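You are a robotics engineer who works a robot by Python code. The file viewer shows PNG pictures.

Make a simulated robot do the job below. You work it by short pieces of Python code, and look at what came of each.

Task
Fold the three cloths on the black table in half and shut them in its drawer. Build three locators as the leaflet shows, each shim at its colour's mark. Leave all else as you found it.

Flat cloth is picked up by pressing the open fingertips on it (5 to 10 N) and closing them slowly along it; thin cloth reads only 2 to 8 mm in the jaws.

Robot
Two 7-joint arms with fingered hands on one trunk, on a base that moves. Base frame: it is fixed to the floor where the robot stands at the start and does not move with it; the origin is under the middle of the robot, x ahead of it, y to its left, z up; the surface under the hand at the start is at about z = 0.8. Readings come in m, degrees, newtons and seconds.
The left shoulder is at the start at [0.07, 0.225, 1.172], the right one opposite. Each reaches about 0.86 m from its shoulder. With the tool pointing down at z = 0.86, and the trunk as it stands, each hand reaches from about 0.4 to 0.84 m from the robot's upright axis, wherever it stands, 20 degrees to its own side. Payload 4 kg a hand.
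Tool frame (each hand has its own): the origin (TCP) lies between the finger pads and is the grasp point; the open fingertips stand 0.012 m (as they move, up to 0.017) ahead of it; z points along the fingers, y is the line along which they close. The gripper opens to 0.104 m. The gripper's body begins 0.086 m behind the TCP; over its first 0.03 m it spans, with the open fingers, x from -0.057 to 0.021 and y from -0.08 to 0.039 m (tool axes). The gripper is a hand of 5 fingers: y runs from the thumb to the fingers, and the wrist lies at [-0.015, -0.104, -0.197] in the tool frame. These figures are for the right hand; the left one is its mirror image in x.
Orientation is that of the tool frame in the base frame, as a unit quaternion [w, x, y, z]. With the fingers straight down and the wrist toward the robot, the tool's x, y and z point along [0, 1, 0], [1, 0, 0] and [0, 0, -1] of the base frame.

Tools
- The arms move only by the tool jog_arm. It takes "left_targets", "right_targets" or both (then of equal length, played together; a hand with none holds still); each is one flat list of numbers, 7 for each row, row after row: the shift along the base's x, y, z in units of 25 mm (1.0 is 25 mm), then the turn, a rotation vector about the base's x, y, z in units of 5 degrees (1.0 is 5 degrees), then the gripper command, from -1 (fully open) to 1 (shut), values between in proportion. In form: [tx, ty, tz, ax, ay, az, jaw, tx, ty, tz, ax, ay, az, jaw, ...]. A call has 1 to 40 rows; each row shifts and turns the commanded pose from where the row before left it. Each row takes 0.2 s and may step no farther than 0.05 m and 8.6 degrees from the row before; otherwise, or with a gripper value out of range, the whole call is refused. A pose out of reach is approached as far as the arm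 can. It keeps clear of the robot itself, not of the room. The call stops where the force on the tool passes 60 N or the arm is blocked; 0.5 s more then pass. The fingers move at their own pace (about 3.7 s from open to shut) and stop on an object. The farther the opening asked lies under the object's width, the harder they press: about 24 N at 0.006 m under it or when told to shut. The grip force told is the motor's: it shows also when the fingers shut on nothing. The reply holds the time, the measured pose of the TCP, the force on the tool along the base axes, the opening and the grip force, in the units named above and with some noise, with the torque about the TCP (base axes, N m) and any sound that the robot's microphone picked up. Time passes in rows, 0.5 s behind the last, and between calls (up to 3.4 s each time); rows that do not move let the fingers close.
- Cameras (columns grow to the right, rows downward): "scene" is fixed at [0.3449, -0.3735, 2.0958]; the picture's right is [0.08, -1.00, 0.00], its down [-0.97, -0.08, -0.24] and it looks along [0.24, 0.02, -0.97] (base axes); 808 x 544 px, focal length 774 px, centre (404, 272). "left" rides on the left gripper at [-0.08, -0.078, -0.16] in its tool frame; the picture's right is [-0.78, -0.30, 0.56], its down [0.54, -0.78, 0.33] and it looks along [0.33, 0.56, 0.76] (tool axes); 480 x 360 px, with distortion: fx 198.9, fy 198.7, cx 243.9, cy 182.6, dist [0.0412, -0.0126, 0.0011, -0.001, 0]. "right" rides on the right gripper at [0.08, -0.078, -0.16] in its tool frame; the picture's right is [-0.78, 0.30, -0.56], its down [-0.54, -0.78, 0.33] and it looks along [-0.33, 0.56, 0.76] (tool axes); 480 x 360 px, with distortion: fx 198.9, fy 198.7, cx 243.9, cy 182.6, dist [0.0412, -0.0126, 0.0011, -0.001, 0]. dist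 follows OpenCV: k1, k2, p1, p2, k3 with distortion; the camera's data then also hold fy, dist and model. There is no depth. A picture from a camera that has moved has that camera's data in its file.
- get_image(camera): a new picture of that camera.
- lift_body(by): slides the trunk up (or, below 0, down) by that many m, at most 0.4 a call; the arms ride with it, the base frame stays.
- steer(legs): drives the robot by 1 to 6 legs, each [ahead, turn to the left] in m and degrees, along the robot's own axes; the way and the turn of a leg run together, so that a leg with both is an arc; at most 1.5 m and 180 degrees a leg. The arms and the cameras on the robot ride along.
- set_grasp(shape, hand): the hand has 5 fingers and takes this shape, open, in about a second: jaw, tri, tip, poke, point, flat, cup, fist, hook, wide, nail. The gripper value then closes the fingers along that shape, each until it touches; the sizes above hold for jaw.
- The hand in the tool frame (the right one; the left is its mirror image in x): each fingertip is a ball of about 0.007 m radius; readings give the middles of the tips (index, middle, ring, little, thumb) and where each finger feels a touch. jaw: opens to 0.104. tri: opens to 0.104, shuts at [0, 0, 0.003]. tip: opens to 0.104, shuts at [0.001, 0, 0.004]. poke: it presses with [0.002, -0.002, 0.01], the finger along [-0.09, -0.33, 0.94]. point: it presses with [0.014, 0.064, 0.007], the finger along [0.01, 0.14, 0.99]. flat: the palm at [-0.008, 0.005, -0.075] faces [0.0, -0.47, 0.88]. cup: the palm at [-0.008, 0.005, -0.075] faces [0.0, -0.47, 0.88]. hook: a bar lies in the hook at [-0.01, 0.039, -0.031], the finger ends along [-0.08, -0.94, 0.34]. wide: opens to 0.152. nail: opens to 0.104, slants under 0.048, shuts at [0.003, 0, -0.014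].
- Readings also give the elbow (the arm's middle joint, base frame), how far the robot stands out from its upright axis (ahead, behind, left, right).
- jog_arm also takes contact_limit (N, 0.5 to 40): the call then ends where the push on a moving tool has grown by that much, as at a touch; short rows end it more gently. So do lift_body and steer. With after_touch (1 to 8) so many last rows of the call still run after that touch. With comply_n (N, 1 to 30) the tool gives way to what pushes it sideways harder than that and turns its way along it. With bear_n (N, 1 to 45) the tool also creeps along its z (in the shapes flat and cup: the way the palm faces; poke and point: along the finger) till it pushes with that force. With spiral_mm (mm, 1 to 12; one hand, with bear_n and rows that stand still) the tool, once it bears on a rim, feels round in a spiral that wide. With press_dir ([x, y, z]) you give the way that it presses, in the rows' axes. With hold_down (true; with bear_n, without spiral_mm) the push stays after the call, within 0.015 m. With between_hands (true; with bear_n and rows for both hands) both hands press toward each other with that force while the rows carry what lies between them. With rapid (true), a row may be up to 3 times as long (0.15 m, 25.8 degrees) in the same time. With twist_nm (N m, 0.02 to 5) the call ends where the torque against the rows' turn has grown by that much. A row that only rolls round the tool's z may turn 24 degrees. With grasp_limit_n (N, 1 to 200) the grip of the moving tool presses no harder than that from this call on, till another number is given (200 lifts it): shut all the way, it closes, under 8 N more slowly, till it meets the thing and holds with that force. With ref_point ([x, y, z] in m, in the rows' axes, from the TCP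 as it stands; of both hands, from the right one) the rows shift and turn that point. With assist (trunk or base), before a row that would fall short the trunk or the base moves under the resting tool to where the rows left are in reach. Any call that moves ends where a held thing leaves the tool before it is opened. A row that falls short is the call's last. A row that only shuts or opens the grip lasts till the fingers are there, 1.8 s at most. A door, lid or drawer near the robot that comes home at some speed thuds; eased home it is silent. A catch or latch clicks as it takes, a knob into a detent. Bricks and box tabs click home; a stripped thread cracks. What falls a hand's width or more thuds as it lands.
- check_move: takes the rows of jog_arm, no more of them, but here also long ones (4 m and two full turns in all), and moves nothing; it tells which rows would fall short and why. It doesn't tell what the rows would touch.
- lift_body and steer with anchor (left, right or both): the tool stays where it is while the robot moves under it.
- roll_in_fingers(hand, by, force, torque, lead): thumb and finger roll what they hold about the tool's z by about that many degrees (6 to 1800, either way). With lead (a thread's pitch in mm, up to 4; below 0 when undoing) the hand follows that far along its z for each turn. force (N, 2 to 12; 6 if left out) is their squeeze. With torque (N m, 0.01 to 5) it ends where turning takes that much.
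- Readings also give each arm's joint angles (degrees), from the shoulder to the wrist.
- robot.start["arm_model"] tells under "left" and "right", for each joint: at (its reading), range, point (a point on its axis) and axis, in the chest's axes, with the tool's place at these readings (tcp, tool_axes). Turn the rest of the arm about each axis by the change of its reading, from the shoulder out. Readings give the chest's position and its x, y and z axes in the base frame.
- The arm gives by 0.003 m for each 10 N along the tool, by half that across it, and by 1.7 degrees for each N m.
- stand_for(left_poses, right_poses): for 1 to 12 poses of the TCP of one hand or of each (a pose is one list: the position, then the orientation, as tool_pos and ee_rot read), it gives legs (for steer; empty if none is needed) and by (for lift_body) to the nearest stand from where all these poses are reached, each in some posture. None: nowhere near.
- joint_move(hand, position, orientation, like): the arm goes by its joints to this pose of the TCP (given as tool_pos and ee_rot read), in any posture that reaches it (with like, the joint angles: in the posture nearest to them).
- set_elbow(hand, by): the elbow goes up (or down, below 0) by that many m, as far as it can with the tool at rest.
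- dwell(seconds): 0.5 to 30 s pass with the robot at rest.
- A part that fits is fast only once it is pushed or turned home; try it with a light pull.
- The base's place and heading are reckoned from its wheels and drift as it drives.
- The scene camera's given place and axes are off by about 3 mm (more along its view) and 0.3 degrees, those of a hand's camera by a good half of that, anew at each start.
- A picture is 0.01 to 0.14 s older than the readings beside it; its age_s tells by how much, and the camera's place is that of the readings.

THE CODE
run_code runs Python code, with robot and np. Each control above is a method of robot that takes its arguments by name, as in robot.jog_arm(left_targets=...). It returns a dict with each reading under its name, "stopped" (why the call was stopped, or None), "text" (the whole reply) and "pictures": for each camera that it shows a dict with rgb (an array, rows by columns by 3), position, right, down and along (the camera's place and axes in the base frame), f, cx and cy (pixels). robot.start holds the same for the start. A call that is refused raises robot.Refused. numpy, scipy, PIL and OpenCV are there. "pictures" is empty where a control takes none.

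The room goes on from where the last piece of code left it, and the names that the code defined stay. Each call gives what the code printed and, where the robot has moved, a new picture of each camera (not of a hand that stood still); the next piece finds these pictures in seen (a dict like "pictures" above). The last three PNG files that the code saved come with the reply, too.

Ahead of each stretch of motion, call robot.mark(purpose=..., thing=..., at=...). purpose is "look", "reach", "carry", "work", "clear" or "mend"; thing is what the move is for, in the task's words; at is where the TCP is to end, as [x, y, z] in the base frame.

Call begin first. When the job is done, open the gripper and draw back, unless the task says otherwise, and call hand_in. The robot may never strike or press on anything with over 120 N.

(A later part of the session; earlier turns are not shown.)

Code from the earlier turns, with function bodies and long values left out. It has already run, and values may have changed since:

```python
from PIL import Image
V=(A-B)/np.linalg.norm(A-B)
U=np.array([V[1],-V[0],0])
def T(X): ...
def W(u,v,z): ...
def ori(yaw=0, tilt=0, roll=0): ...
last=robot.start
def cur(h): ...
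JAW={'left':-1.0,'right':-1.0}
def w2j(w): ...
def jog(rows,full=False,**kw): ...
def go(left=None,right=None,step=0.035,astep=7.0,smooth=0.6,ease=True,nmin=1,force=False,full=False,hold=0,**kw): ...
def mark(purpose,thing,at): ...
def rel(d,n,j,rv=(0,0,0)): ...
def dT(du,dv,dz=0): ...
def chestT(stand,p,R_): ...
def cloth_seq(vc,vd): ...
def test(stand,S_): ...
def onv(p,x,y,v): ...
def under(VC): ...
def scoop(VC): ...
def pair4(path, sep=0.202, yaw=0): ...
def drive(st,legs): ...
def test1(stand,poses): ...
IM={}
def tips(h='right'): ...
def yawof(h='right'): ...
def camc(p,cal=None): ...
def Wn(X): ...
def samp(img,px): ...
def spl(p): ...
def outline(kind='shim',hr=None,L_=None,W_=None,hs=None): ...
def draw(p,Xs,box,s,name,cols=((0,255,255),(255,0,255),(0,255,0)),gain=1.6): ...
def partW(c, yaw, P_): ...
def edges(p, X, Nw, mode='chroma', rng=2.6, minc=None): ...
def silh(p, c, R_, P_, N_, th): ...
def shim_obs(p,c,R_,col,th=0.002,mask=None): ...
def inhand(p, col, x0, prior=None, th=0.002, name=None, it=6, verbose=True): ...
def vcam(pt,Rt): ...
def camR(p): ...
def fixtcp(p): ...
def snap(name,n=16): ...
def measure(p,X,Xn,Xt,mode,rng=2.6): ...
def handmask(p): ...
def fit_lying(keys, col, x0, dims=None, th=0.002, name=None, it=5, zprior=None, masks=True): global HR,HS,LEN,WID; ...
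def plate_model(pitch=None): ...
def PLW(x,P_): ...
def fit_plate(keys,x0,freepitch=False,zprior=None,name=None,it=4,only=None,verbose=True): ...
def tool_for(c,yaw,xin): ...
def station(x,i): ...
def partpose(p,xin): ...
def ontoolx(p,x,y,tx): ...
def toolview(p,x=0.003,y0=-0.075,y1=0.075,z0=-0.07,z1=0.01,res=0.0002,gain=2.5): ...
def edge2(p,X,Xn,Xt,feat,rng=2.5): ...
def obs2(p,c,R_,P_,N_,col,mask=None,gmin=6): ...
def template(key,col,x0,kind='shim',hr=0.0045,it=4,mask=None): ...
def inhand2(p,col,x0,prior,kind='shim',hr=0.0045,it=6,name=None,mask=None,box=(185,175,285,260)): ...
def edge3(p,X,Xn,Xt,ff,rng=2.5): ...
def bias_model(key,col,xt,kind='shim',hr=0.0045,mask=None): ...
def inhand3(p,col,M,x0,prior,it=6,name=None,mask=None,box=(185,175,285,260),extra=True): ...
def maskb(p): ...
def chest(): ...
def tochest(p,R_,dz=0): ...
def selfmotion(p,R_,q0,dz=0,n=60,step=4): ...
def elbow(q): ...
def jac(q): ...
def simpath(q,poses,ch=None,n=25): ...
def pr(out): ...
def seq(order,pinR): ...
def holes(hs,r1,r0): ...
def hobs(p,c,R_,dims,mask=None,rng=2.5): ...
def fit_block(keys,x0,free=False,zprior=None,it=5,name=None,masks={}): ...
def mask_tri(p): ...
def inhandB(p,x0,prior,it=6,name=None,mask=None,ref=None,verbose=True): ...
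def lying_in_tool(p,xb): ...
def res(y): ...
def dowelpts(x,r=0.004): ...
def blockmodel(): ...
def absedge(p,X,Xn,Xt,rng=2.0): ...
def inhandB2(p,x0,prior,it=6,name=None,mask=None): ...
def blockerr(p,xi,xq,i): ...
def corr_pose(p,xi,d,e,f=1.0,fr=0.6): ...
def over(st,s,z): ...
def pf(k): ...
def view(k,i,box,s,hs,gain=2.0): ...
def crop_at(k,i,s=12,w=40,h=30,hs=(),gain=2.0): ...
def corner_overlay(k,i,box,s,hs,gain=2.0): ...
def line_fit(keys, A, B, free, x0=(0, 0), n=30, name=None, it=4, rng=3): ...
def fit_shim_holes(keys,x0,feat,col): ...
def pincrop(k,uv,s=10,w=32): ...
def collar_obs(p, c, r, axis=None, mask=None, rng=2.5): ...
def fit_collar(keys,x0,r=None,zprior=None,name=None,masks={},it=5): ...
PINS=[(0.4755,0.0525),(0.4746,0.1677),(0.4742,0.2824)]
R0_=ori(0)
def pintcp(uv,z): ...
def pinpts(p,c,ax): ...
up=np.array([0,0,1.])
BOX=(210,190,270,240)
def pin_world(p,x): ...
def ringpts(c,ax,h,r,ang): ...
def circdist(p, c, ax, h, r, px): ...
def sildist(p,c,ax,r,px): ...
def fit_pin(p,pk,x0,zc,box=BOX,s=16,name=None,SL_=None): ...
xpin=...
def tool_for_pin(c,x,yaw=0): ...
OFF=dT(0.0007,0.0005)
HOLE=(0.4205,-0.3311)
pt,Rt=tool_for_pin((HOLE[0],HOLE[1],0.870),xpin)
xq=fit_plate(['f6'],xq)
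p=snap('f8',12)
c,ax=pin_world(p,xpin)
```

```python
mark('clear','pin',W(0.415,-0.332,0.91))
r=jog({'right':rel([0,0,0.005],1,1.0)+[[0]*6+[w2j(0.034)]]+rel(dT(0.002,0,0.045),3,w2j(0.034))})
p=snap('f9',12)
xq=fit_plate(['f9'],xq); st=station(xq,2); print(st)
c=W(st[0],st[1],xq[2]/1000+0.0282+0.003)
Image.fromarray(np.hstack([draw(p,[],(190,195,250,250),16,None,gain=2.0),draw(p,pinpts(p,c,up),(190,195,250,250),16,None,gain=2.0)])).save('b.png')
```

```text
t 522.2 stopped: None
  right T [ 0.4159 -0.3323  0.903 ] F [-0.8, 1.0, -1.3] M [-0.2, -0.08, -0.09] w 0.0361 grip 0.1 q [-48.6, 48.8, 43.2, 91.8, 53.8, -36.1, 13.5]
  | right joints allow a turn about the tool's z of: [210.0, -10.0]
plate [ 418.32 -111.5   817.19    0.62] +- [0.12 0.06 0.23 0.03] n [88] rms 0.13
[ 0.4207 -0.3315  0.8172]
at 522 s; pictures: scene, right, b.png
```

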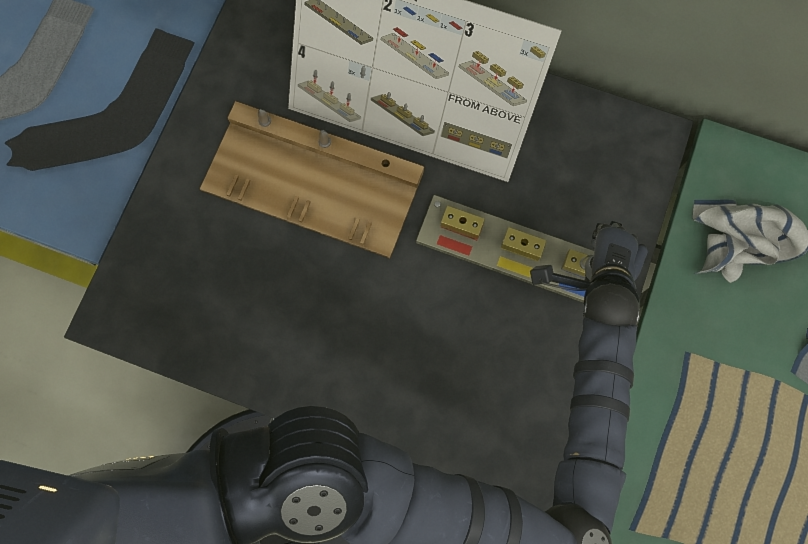

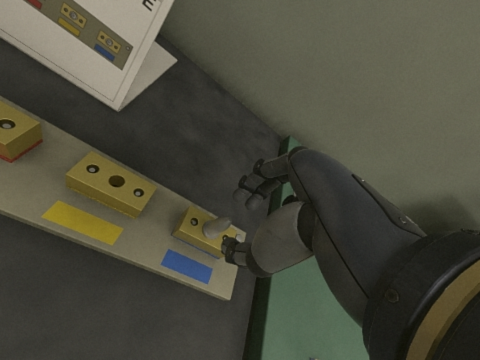

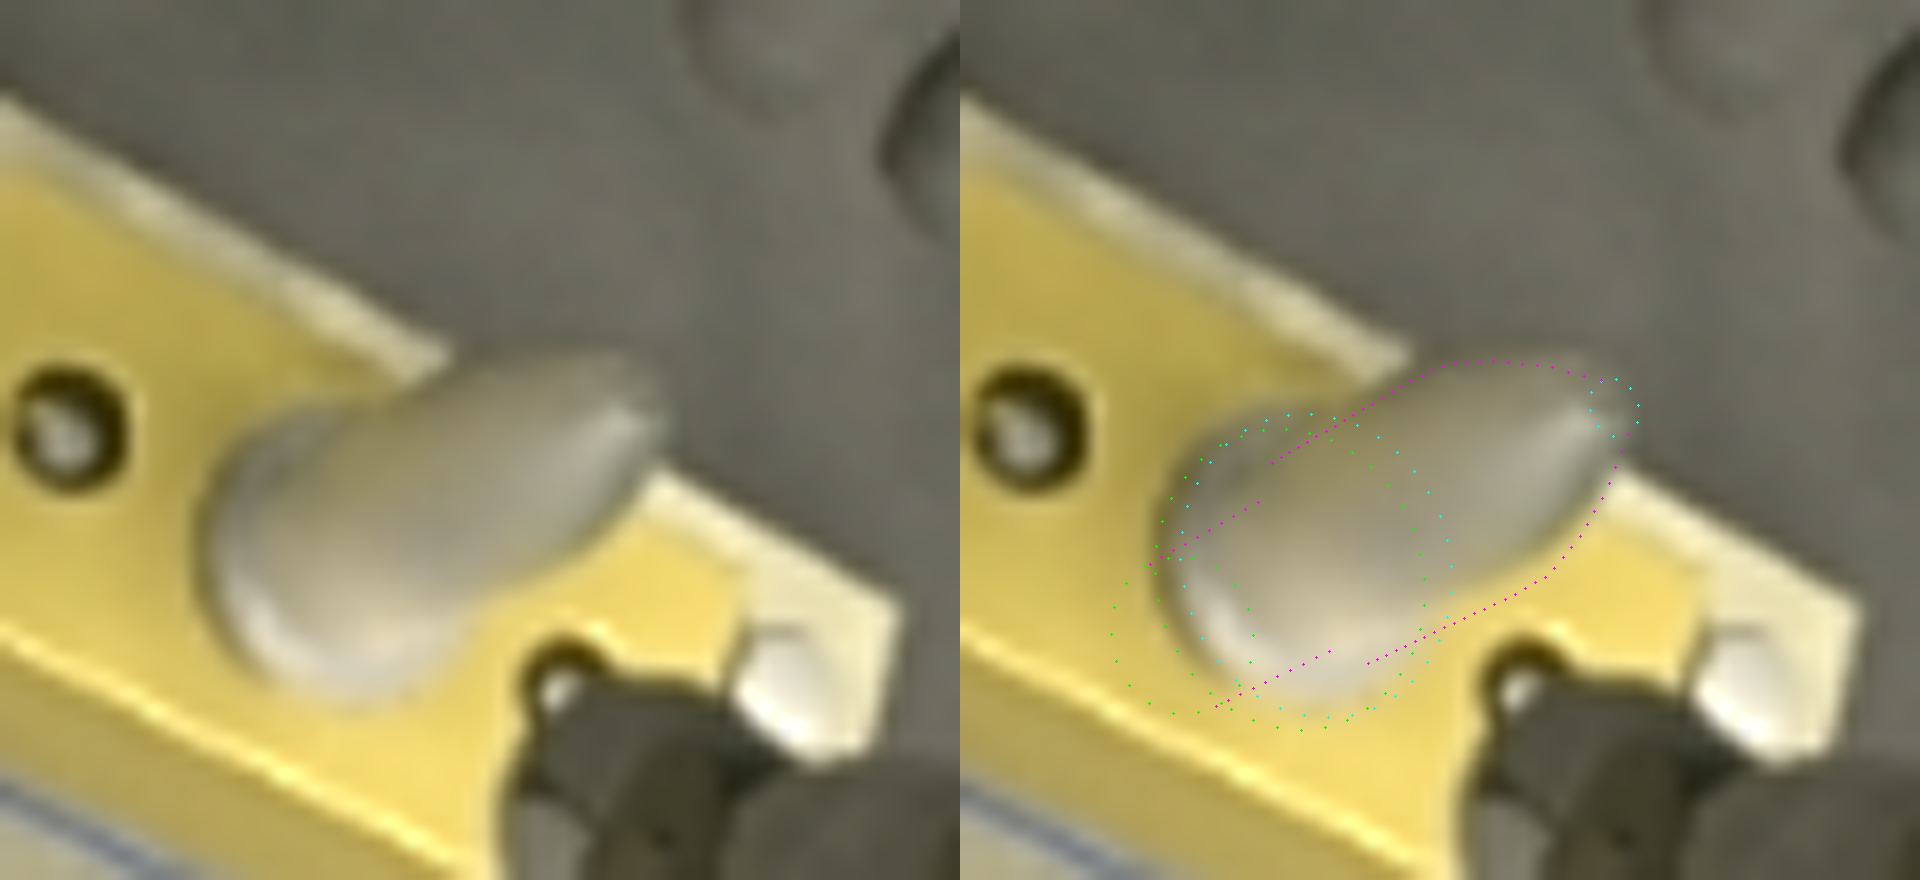

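```python
def pintcp(uv,z): return W(uv[0],uv[1],z)-R0_.apply([0.0005,0.0046,0])-OFF
mark('reach','pin',pintcp(PINS[1],0.8475))
r=go(right=[(W(0.42,-0.27,0.908),ori(0,4),0.034),(pintcp(PINS[1],0.89)+dT(-0.008,-0.05),R0_,0.034),(pintcp(PINS[1],0.868),R0_,0.034)],step=0.035,smooth=0.4,hold=1)
p=snap('g1',12)
print(last['right_fingertips'],T(p['tcp'][0]))
x=fit_collar(['g1'],(0.4746,0.1677,0.832),r=0.011,zprior=0.8315,name='a.png')
```

```text
t 526.2 stopped: None
  right T [0.4697 0.1672 0.8675] F [-0.6, 0.1, 0.5] M [-0.19, 0.02, 0.16] w 0.0361 grip 0.1 q [27.3, 20.5, -21.7, 79.1, -1.1, -74.8, 51.8]
  | right joints allow a turn about the tool's z of: [80.0, -120.0]
[[0.0091, 0.0253, 0.004], [-0.0075, 0.0241, 0.004], [-0.0247, -0.0064, -0.0569], [-0.037, -0.0075, -0.0616], [0.0001, -0.0252, 0.0034]] [0.4703 0.1675 0.8674]
collar [475.23 166.19 831.5   10.99] [27] rms 0.19
at 526 s; pictures: scene, right, a.png
```

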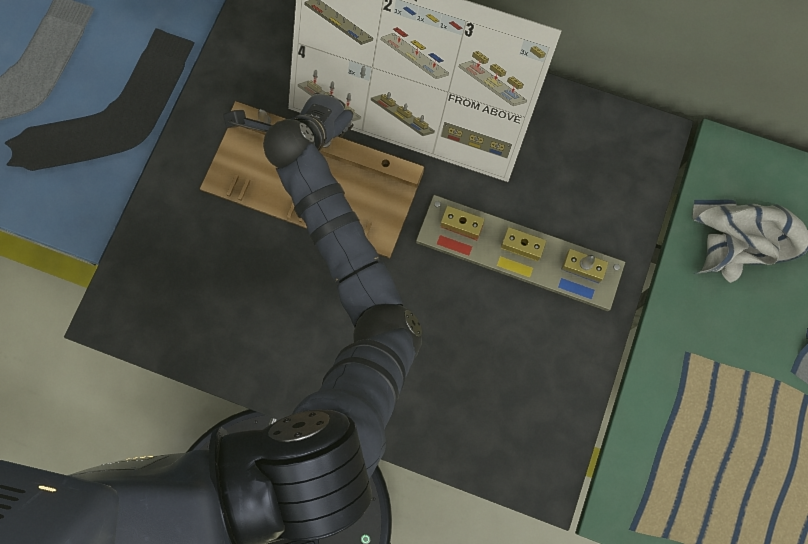

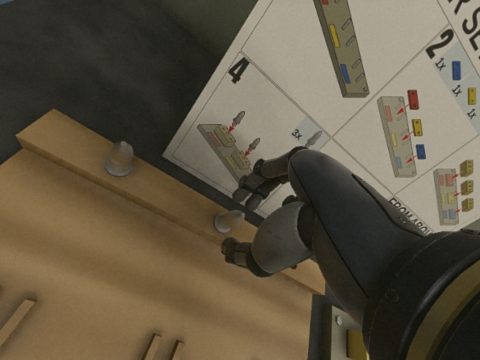

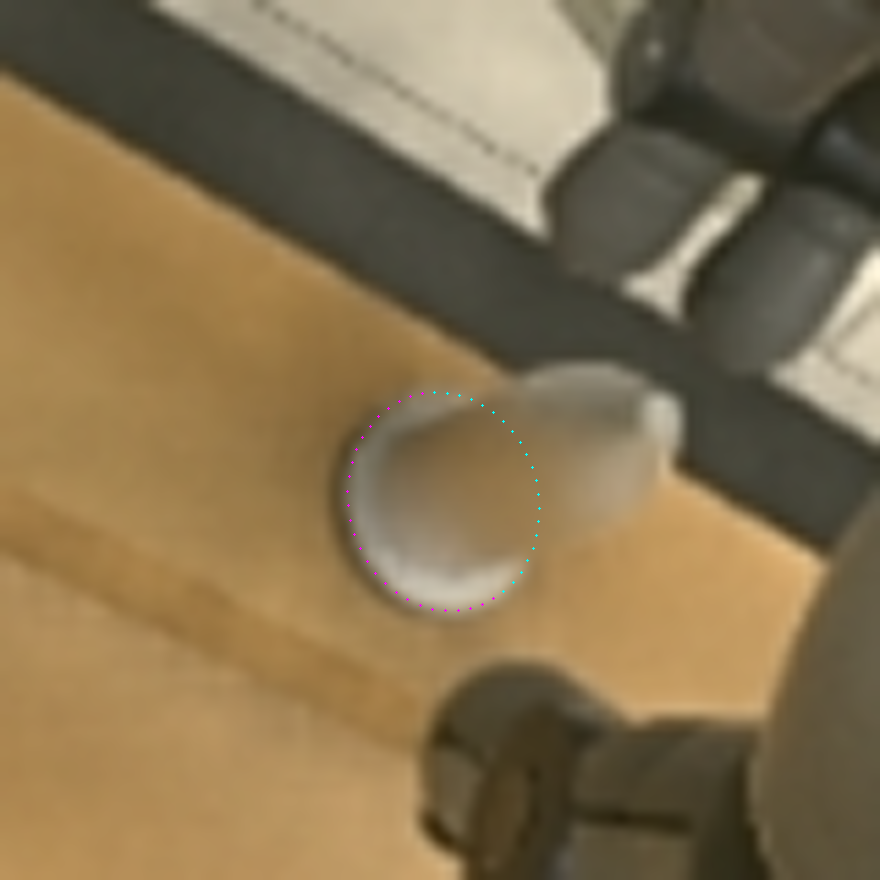

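```python
uv=(x[0]/1000,x[1]/1000)
r=go(right=[(pintcp(uv,0.8475),R0_,0.030)],step=0.008,contact_limit=6)
assert r['stopped'] is None
p=snap('g2',6); x2=fit_collar(['g2'],(uv[0],uv[1],0.8315),r=0.011,zprior=0.8315); print(T(p['tcp'][0]))
r=jog({'right':[[0]*6+[w2j(0.02)]]+[[0]*6+[1.0]]*2},grasp_limit_n=11)
print(last['right_fingertips'])
p=snap('g3',8); zc=(p['tcp'][0][2]-0.8315)*1000; print(zc)
assert 0.004<last['right_gripper_width']<0.02
mark('carry','pin',W(0.415,-0.222,0.864))
r=jog({'right':rel(dT(0,0,0.024),4,1.0)+rel(dT(-0.004,-0.002,0.022),2,1.0)})
print(last['right_fingertips'])
p=snap('g4',16)
Image.fromarray(np.hstack([draw(IM[k],[],BOX,16,None,gain=2.6) for k in ('g2','g3')])).save('a.png')
Image.fromarray(draw(IM['g4'],[],BOX,16,None,gain=2.6)).save('b.png')
```

```text
t 527.6 stopped: None
  right T [0.47   0.165  0.8475] F [0.0, 0.7, 0.6] M [-0.11, 0.13, 0.2] w 0.0317 grip 0.0 q [26.5, 20.0, -21.9, 76.4, -1.9, -71.6, 52.6]
  | right joints allow a turn about the tool's z of: [80.0, -110.0]
collar [475.37 166.47 831.49  10.89] [24] rms 0.22
[0.4707 0.1654 0.8476]
t 530.1 stopped: None
  right T [0.4701 0.1647 0.8475] F [0.0, 0.7, 0.7] M [-0.09, 0.14, 0.21] w 0.0069 grip 7.9 q [26.5, 20.1, -21.9, 76.5, -1.9, -71.6, 52.5]
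  | left_mean force: [-0.99, -1.71, 0.21]
  | right_mean force: [0.39, 0.69, 0.75]
  | right_touch: [[0.0069, 0.0112, 0.0034], [-0.0027, 0.0052, 0.0024], -, -, [0.0021, -0.0037, 0.0026]]
  | right joints allow a turn about the tool's z of: [80.0, -110.0]
[[0.011, 0.0148, 0.0044], [-0.0082, 0.0061, 0.0034], [-0.0251, -0.0066, -0.0619], [-0.0359, -0.008, -0.0673], [-0.0001, -0.0095, 0.0036]]
16.141035957920714
t 531.8 stopped: None
  right T [0.4662 0.163  0.894 ] F [0.2, 2.0, -1.7] M [-0.41, 0.08, -0.12] w 0.0053 grip 10.9 q [27.2, 21.4, -20.4, 84.0, -0.3, -79.3, 50.4]
  | right_touch: [[0.007, 0.0116, 0.0041], [-0.0042, 0.0048, 0.0026], -, -, [0.0011, -0.0027, 0.0036]]
  | right joints allow a turn about the tool's z of: [90.0, -130.0]
[[0.0103, 0.0149, 0.0052], [-0.0101, 0.004, 0.003], [-0.0247, -0.0041, -0.0657], [-0.0369, -0.006, -0.0702], [0.0001, -0.008, 0.0018]]
at 532 s; pictures: scene, right, a.png, b.png
```

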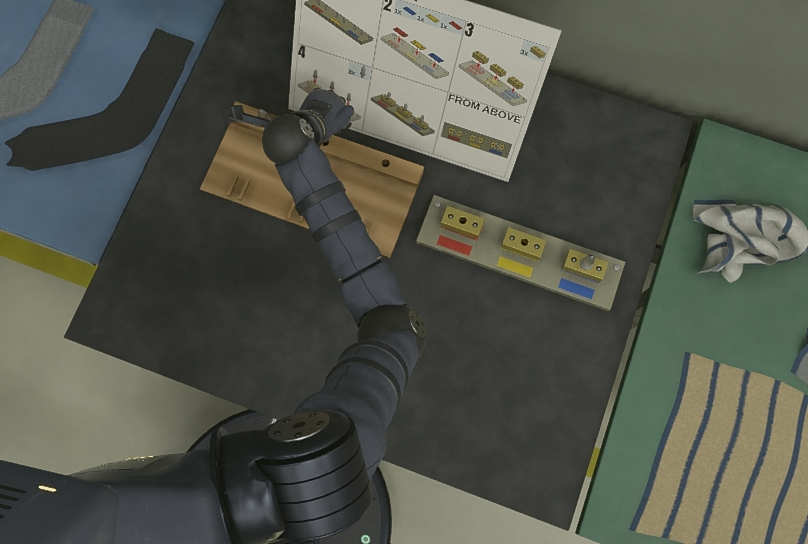

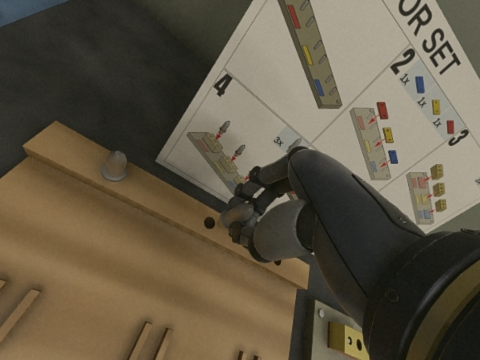

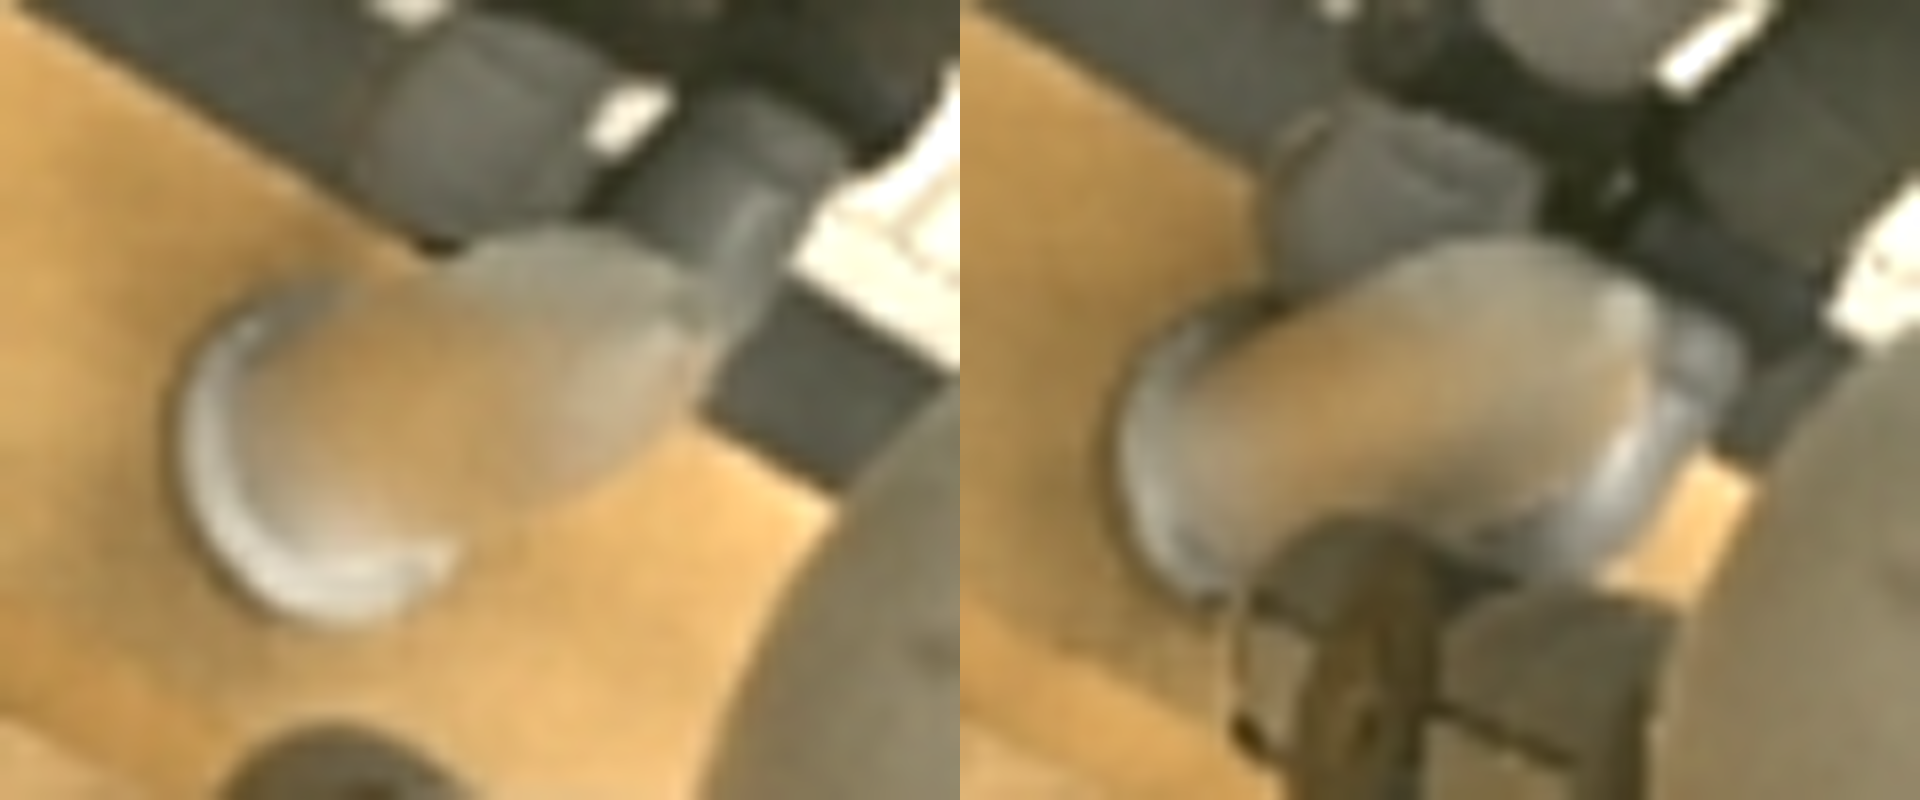

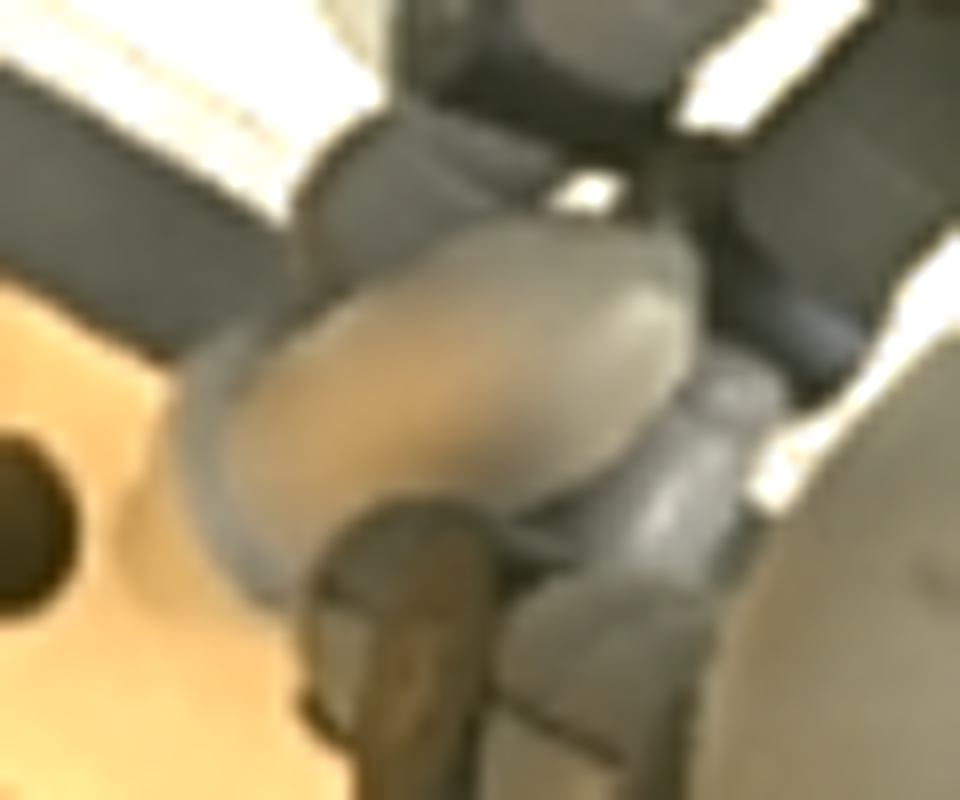

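```python
x=fit_pin(IM['g3'],{'tip':(668,312),'collar':[(160,460),(175,525),(215,585),(180,380),(235,318)],'body':[(330,318),(420,270)]},[0,3,16,0,0],16.0)
xpin=fit_pin(IM['g4'],{'tip':(678,268),'collar':[(175,430),(187,490),(222,565),(192,368),(235,325),(265,603)],'body':[(320,318),(390,272),(450,235)],'end':[(117,540),(128,585),(135,492),(165,618)]},[0,3,16,0,0],15.8,name='a.png',SL_=(18.5,1.0))
HOLE=(0.4198,-0.2211)
pt,Rt=tool_for_pin((HOLE[0],HOLE[1],0.879),xpin)
way=[(W(0.445,0.09,0.908),ori(0,1),0.0),(pt+dT(0,0.05,0.012),Rt,0.0),(pt-OFF,Rt,0.0)]
pr(simpath(last['right_joint angles'],[w[:2] for w in way]+[(pt-[0,0,0.035],Rt)]))
r=go(right=way,step=0.035,smooth=0.6,hold=1)
p=snap('g5',16); print(last['right_fingertips'])
xq=fit_plate(['g5'],xq); print(station(xq,1))
xb=fit_block(['g5'],(HOLE[0],HOLE[1],0.8455,0.62),zprior=((xq[2]+28.2)/1000,0.0003),masks={'g5':lambda px:px[:,0]>218})
c,ax=pin_world(p,xpin); print(T(c).round(4),T(c-ax*0.02).round(4),np.degrees([ax@U,ax@V]).round(2))
Image.fromarray(np.hstack([draw(p,[],BOX,16,None,gain=2.4),draw(p,pinpts(p,c,ax),BOX,16,None,gain=2.4)])).save('b.png')
```

```text
pin [ 1.9   2.95 16.    1.45  0.77 22.  ] +- [0.21 0.27 0.3  0.56 0.63 5.  ] res [-0.1 -0.1  0.2  0.1 -0.1 -0.2 -0.1 -0.   0.1  0.2  0. ]
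pin [ 1.17  3.58 15.82  2.98  4.13 19.89] +- [0.18 0.21 0.3  0.44 0.54 0.62] res [-0.  -0.4  0.1 -0.3 -0.1  0.1 -0.2 -0.2  0.   0.2  0.2  0.1  0.   0.2 -0.2  0.1  0.4]
   [ 16.  30. -14.  98.   5. -81.  49.] smin 0.150 margin 34 err 0.0000 [ 0.14 -0.15  1.03]
   [-32.  47.  27. 108.  31. -53.  38.] smin 0.106 margin 34 err 0.0000 [ 0.02 -0.34  1.11]
   [-38.  48.  32. 102.  38. -46.  31.] smin 0.095 margin 28 err 0.0000 [ 0.01 -0.35  1.13]
   [-35.  46.  27.  97.  36. -42.  31.] smin 0.092 margin 28 err 0.0000 [ 0.01 -0.34  1.11]
t 535.0 stopped: None
  right T [ 0.4144 -0.2237  0.8942] F [-0.5, 1.2, 1.1] M [-0.13, 0.16, -0.09] w 0.0046 grip 11.2 q [-38.8, 48.4, 31.7, 101.9, 38.6, -45.5, 31.7]
  | right_touch: [[0.0084, 0.011, 0.0034], [-0.0043, 0.0048, 0.0029], -, -, [0.0021, -0.0031, 0.0029]]
  | right joints allow a turn about the tool's z of: [220.0, -20.0]
[[0.0094, 0.0152, 0.0037], [-0.0088, 0.0035, 0.0032], [-0.0247, -0.0041, -0.0657], [-0.0369, -0.006, -0.0702], [0.0005, -0.0087, 0.0033]]
plate [ 418.64 -111.24  817.58    0.64] +- [0.05 0.05 0.16 0.02] n [116] rms 0.11
[ 0.4199 -0.2212  0.8176]
block [ 420.16 -220.98  845.76    0.87   44.      4.59    6.52] +- [0.16 0.11 0.3  0.41 0.01 0.08 0.09] n [29] rms 0.09
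[ 0.4198 -0.2212  0.879 ] [ 0.4197 -0.2212  0.859 ] [0.32 0.18]
at 535 s; pictures: scene, right, a.png, b.png
```

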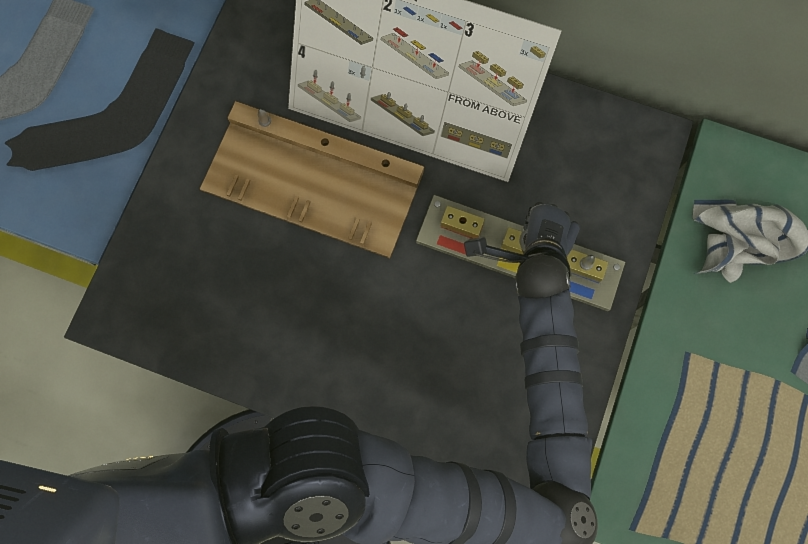

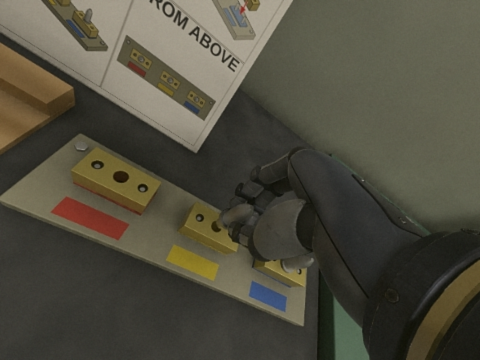

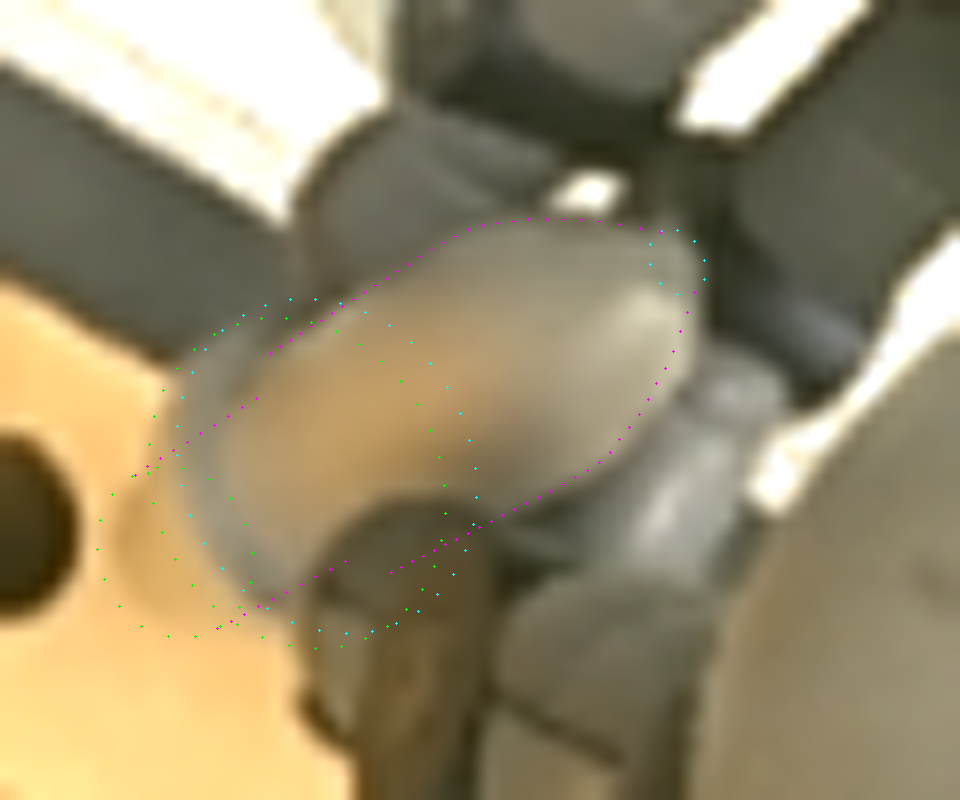

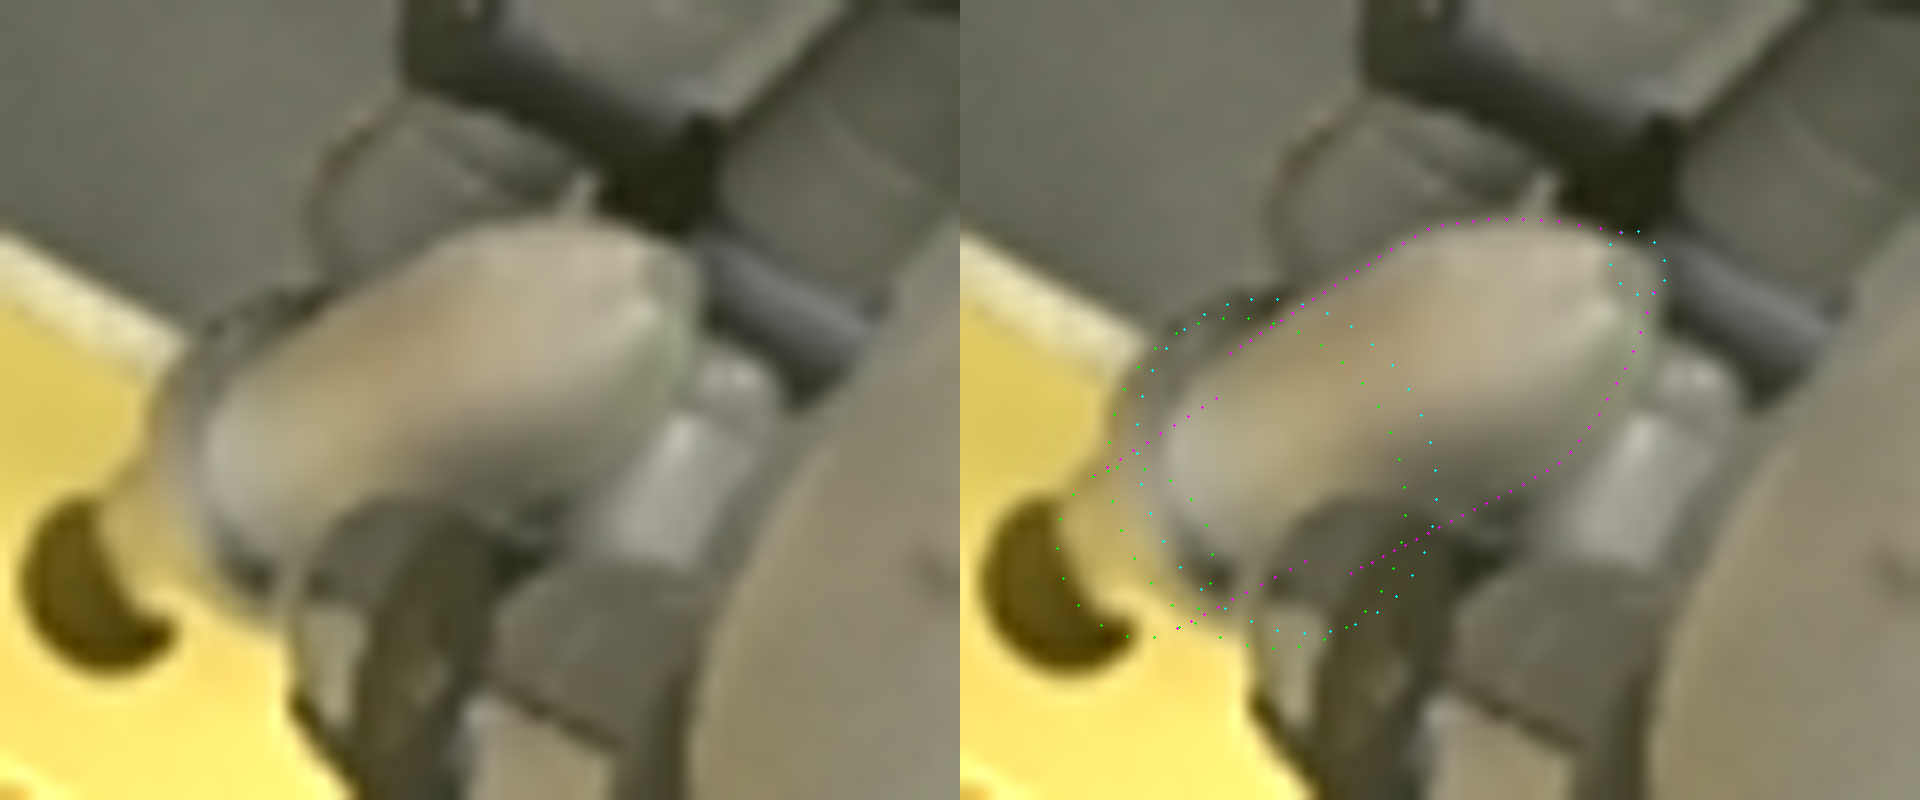

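```python
print(OFF,BOX,PINS,xpin,xq,JAW)
print(cur('right'))
```

```text
[0.0008 0.0003 0.    ] (210, 190, 270, 240) [(0.4755, 0.0525), (0.4746, 0.1677), (0.4742, 0.2824)] [ 1.1726  3.5785 15.8158  2.9837  4.1262 19.8924] [ 418.6383 -111.2356  817.5773    0.6446] {'left': 0.13461538461538458, 'right': 1.0}
(array([ 0.7197, -0.5418,  0.8942]), Rotation.from_matrix(array([[ 0.2604,  0.9625,  0.0768],
                            [ 0.9642, -0.2633,  0.0311],
                            [ 0.0501,  0.066 , -0.9966]])))
at 535 s; pictures: none, as the robot has not moved
```

```python
p0,R0=cur('right')
mark('carry','pin',p0+[0,0,-0.031])
r=jog({'right':rel([0,0,-0.009],2,1.0)},contact_limit=8)
p=snap('p2low')
c,ax=pin_world(p,xpin); print(T(c),ax)
a=draw(p,[],(190,180,300,280),9,'/tmp/a.png',gain=2.6)
```

```text
t 535.8 stopped: None
  right T [ 0.4147 -0.2242  0.8854] F [0.0, 0.4, 1.6] M [-0.08, 0.33, 0.05] w 0.0046 grip 10.4 q [-38.6, 48.7, 30.3, 100.8, 37.9, -44.1, 32.5]
  | right_touch: [[0.0077, 0.0103, 0.0038], [-0.0046, 0.0055, 0.0028], -, -, [0.0019, -0.0033, 0.0028]]
  | right joints allow a turn about the tool's z of: [220.0, -20.0]
[ 0.4201 -0.2216  0.87  ] [0.0067 0.0021 1.    ]
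at 536 s; pictures: scene, right, a.png
```

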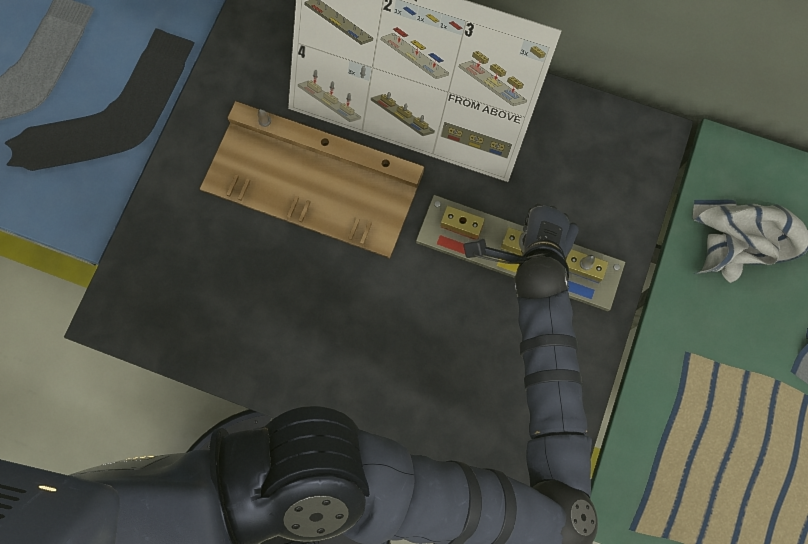

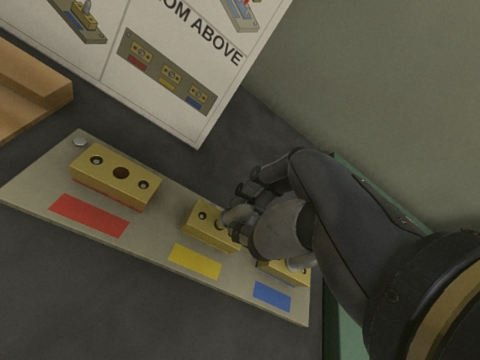

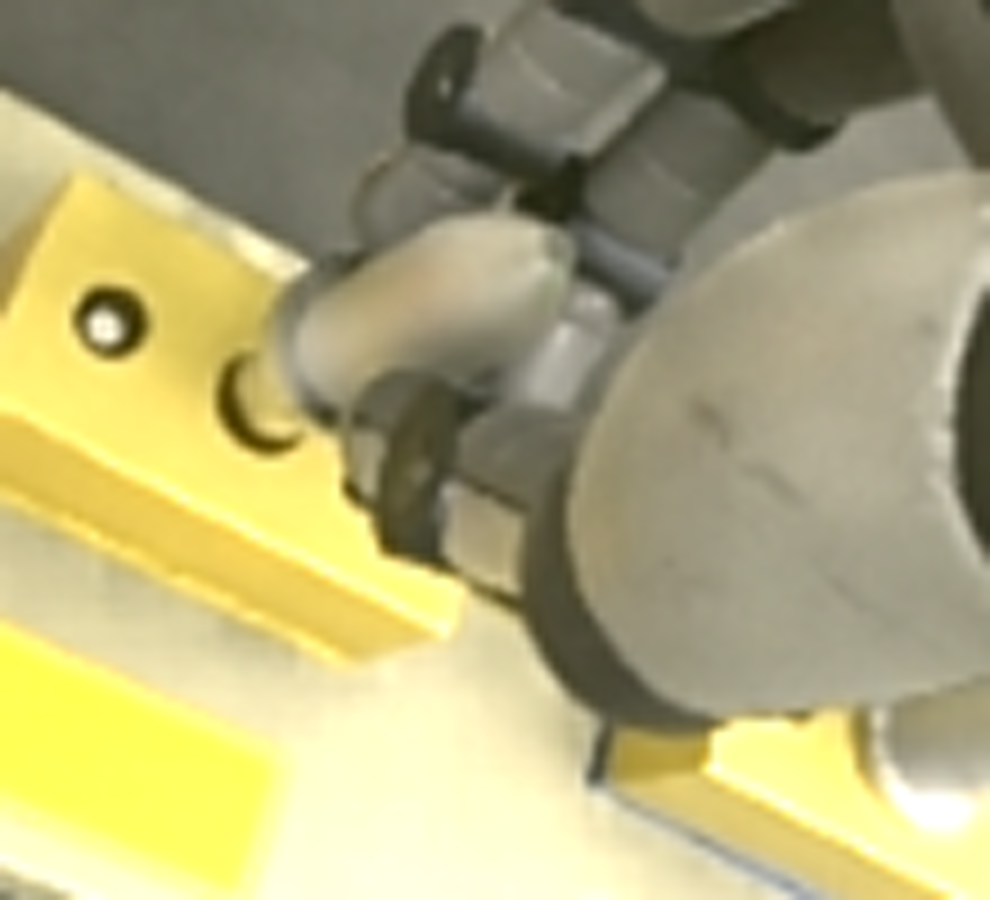

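```python
r=jog({'right':rel(dT(0,0.0003,-0.025),8,1.0)},contact_limit=8)
p=snap('p2in')
c,ax=pin_world(p,xpin); print(T(c),ax)
a=draw(p,pinpts(p,c,ax)[:1],(190,180,300,280),9,'/tmp/a.png',gain=2.6)
```

```text
t 537.7 stopped: None
  right T [ 0.4149 -0.2236  0.8625] F [-0.6, -0.7, 6.4] M [-0.31, 0.38, 0.19] w 0.0062 grip 11.5 q [-36.2, 47.3, 26.9, 97.5, 36.4, -41.0, 31.7]
  | right_touch: [[0.0078, 0.0117, 0.0044], [-0.0047, 0.0044, 0.0023], -, -, [0.0012, -0.0026, 0.003]]
  | right joints allow a turn about the tool's z of: [210.0, -20.0]
[ 0.4204 -0.2209  0.8471] [ 0.0007 -0.001   1.    ]
at 538 s; pictures: scene, right, a.png
```

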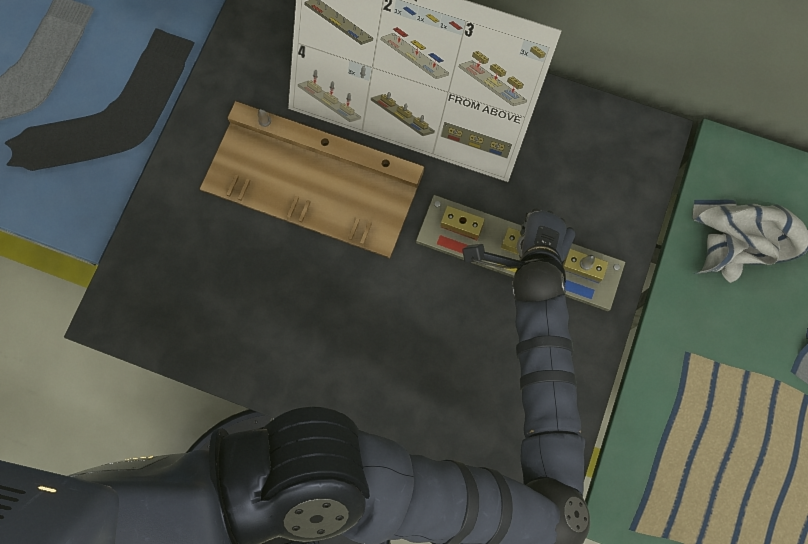

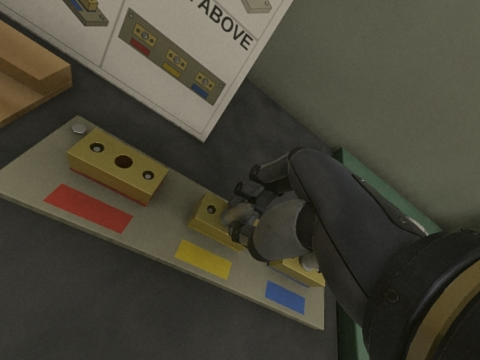

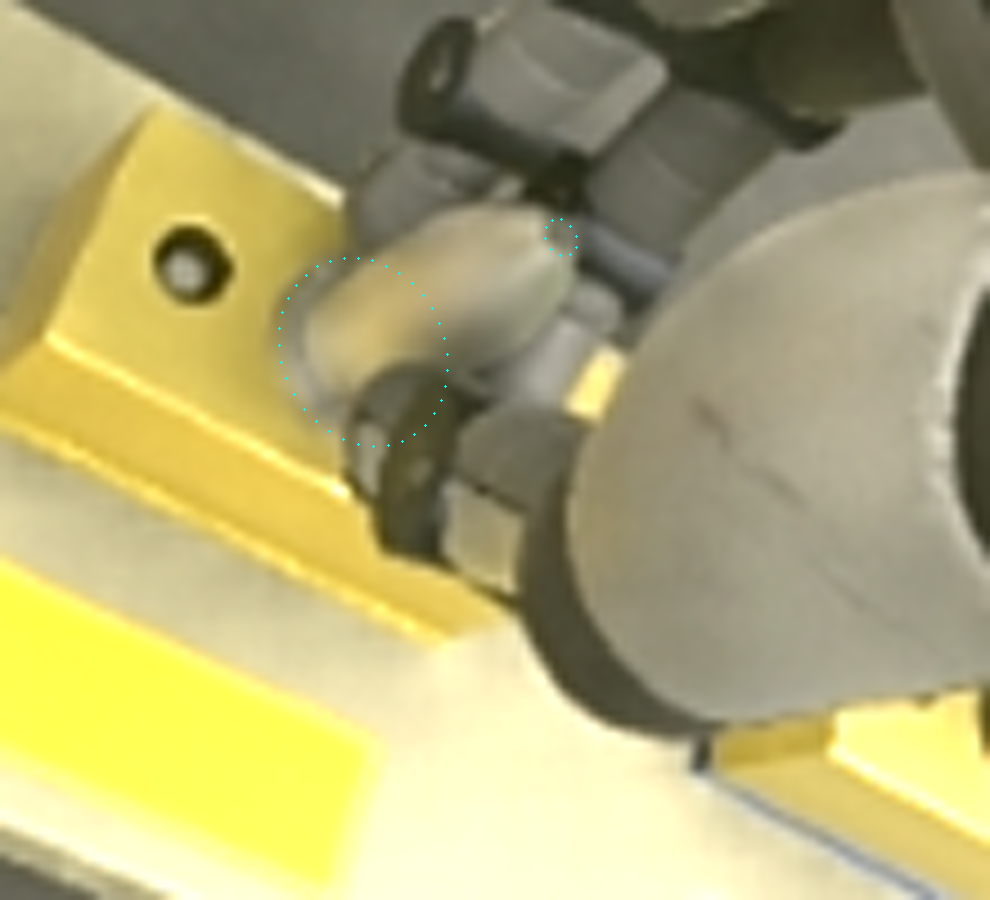

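```python
p0,R0=cur('right')
mark('clear','pin',p0+dT(0.002,0,0.046))
r=jog({'right':rel([0,0,0.002],1,1.0)+[[0]*6+[w2j(0.034)]]+rel(dT(0.002,0,0.045),3,w2j(0.034))})
snap('p2done',8)
mark('reach','pin',pintcp(PINS[2],0.8475))
p1,_=cur('right')
way=[(W(0.42,-0.16,0.912),R0_,0.034),(pintcp(PINS[2],0.893)+dT(-0.010,-0.07),R0_,0.034),(pintcp(PINS[2],0.868),R0_,0.034)]
r=go(right=way)
p=snap('p3a')
xc=fit_collar(['p3a'],(PINS[2][0],PINS[2][1],0.832),r=0.011,zprior=0.8315,name='/tmp/a.png')
```

```text
t 540.0 stopped: None
  right T [ 0.4159 -0.2234  0.9076] F [0.6, 1.1, -1.8] M [-0.31, 0.01, -0.33] w 0.0336 grip 0.1 q [-40.2, 49.5, 33.7, 103.3, 40.0, -46.6, 32.1]
  | right joints allow a turn about the tool's z of: [100.0, -20.0]
t 543.9 stopped: None
  right T [0.4695 0.2814 0.8675] F [-0.6, 0.9, 0.5] M [-0.16, 0.06, 0.04] w 0.0336 grip 0.0 q [41.3, 8.6, -30.9, 58.3, -5.3, -71.7, 59.1]
  | right joints allow a turn about the tool's z of: [40.0, -90.0]
collar [474.42 281.26 831.49  10.97] [27] rms 0.22
at 544 s; pictures: scene, right, a.png
```

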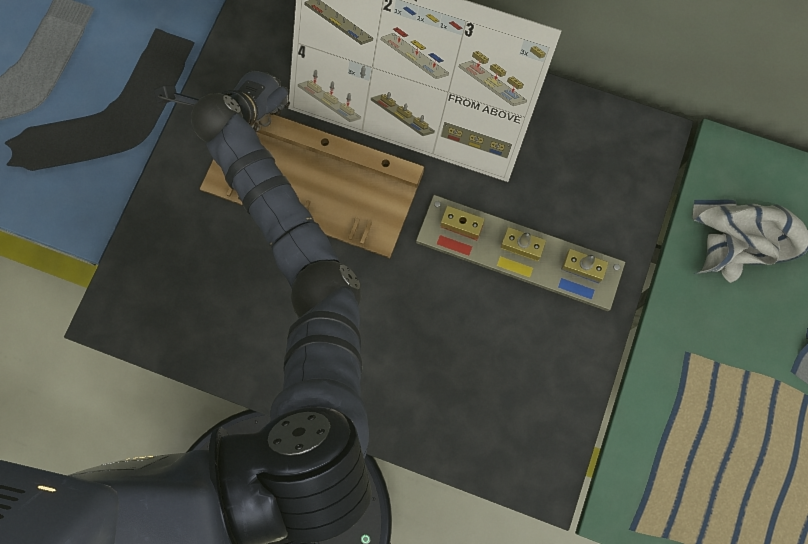

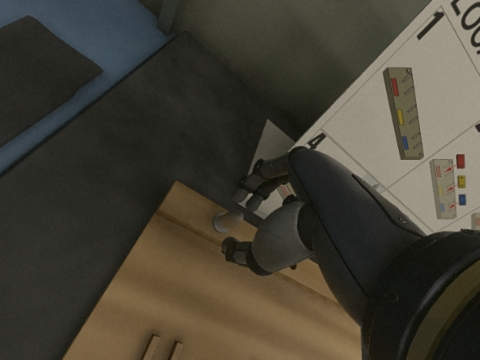

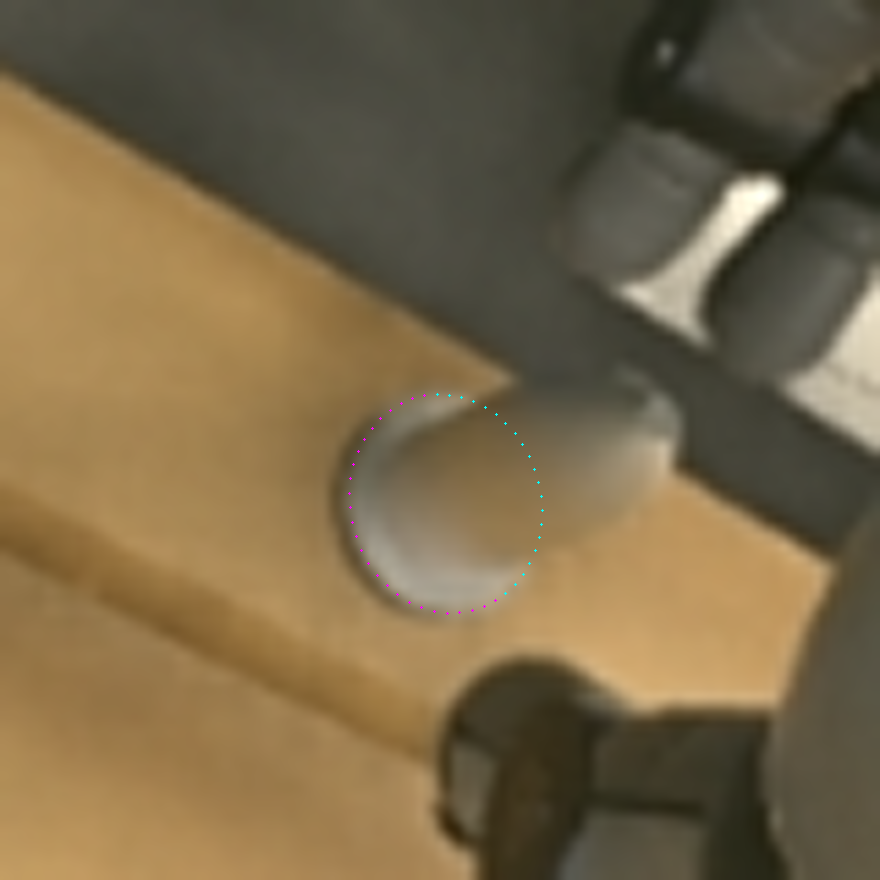

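```python
uv=(xc[0]/1000,xc[1]/1000)
r=go(right=[(pintcp(uv,0.8475),R0_,0.030)],contact_limit=6)
assert r['stopped'] is None
r=jog({'right':[[0]*6+[w2j(0.02)]]+[[0]*6+[1.0]]*2},grasp_limit_n=11)
p=snap('p3g',8)
a=draw(p,[],(190,180,300,280),9,'/tmp/a.png',gain=2.6)
```

```text
t 545.0 stopped: None
  right T [0.469  0.2805 0.8474] F [-1.1, 0.7, 2.7] M [0.04, 0.09, 0.0] w 0.0313 grip 0.1 q [40.8, 8.0, -31.1, 55.0, -6.1, -68.5, 60.2]
  | right joints allow a turn about the tool's z of: [40.0, -90.0]
t 546.9 stopped: None
  right T [0.4691 0.2803 0.8478] F [-0.9, 0.6, 2.8] M [0.06, 0.1, 0.01] w 0.0161 grip 9.3 q [40.8, 8.0, -31.1, 55.1, -6.1, -68.5, 60.2]
  | left_mean force: [-1.61, -1.1, 0.34]
  | right_mean force: [-0.91, 0.66, 2.64]
  | right_touch: [[0.0063, 0.0098, 0.0028], [-0.0039, 0.0074, 0.0024], -, -, [0.0016, -0.0043, 0.0006]]
  | right joints allow a turn about the tool's z of: [40.0, -90.0]
at 547 s; pictures: scene, right, a.png
```

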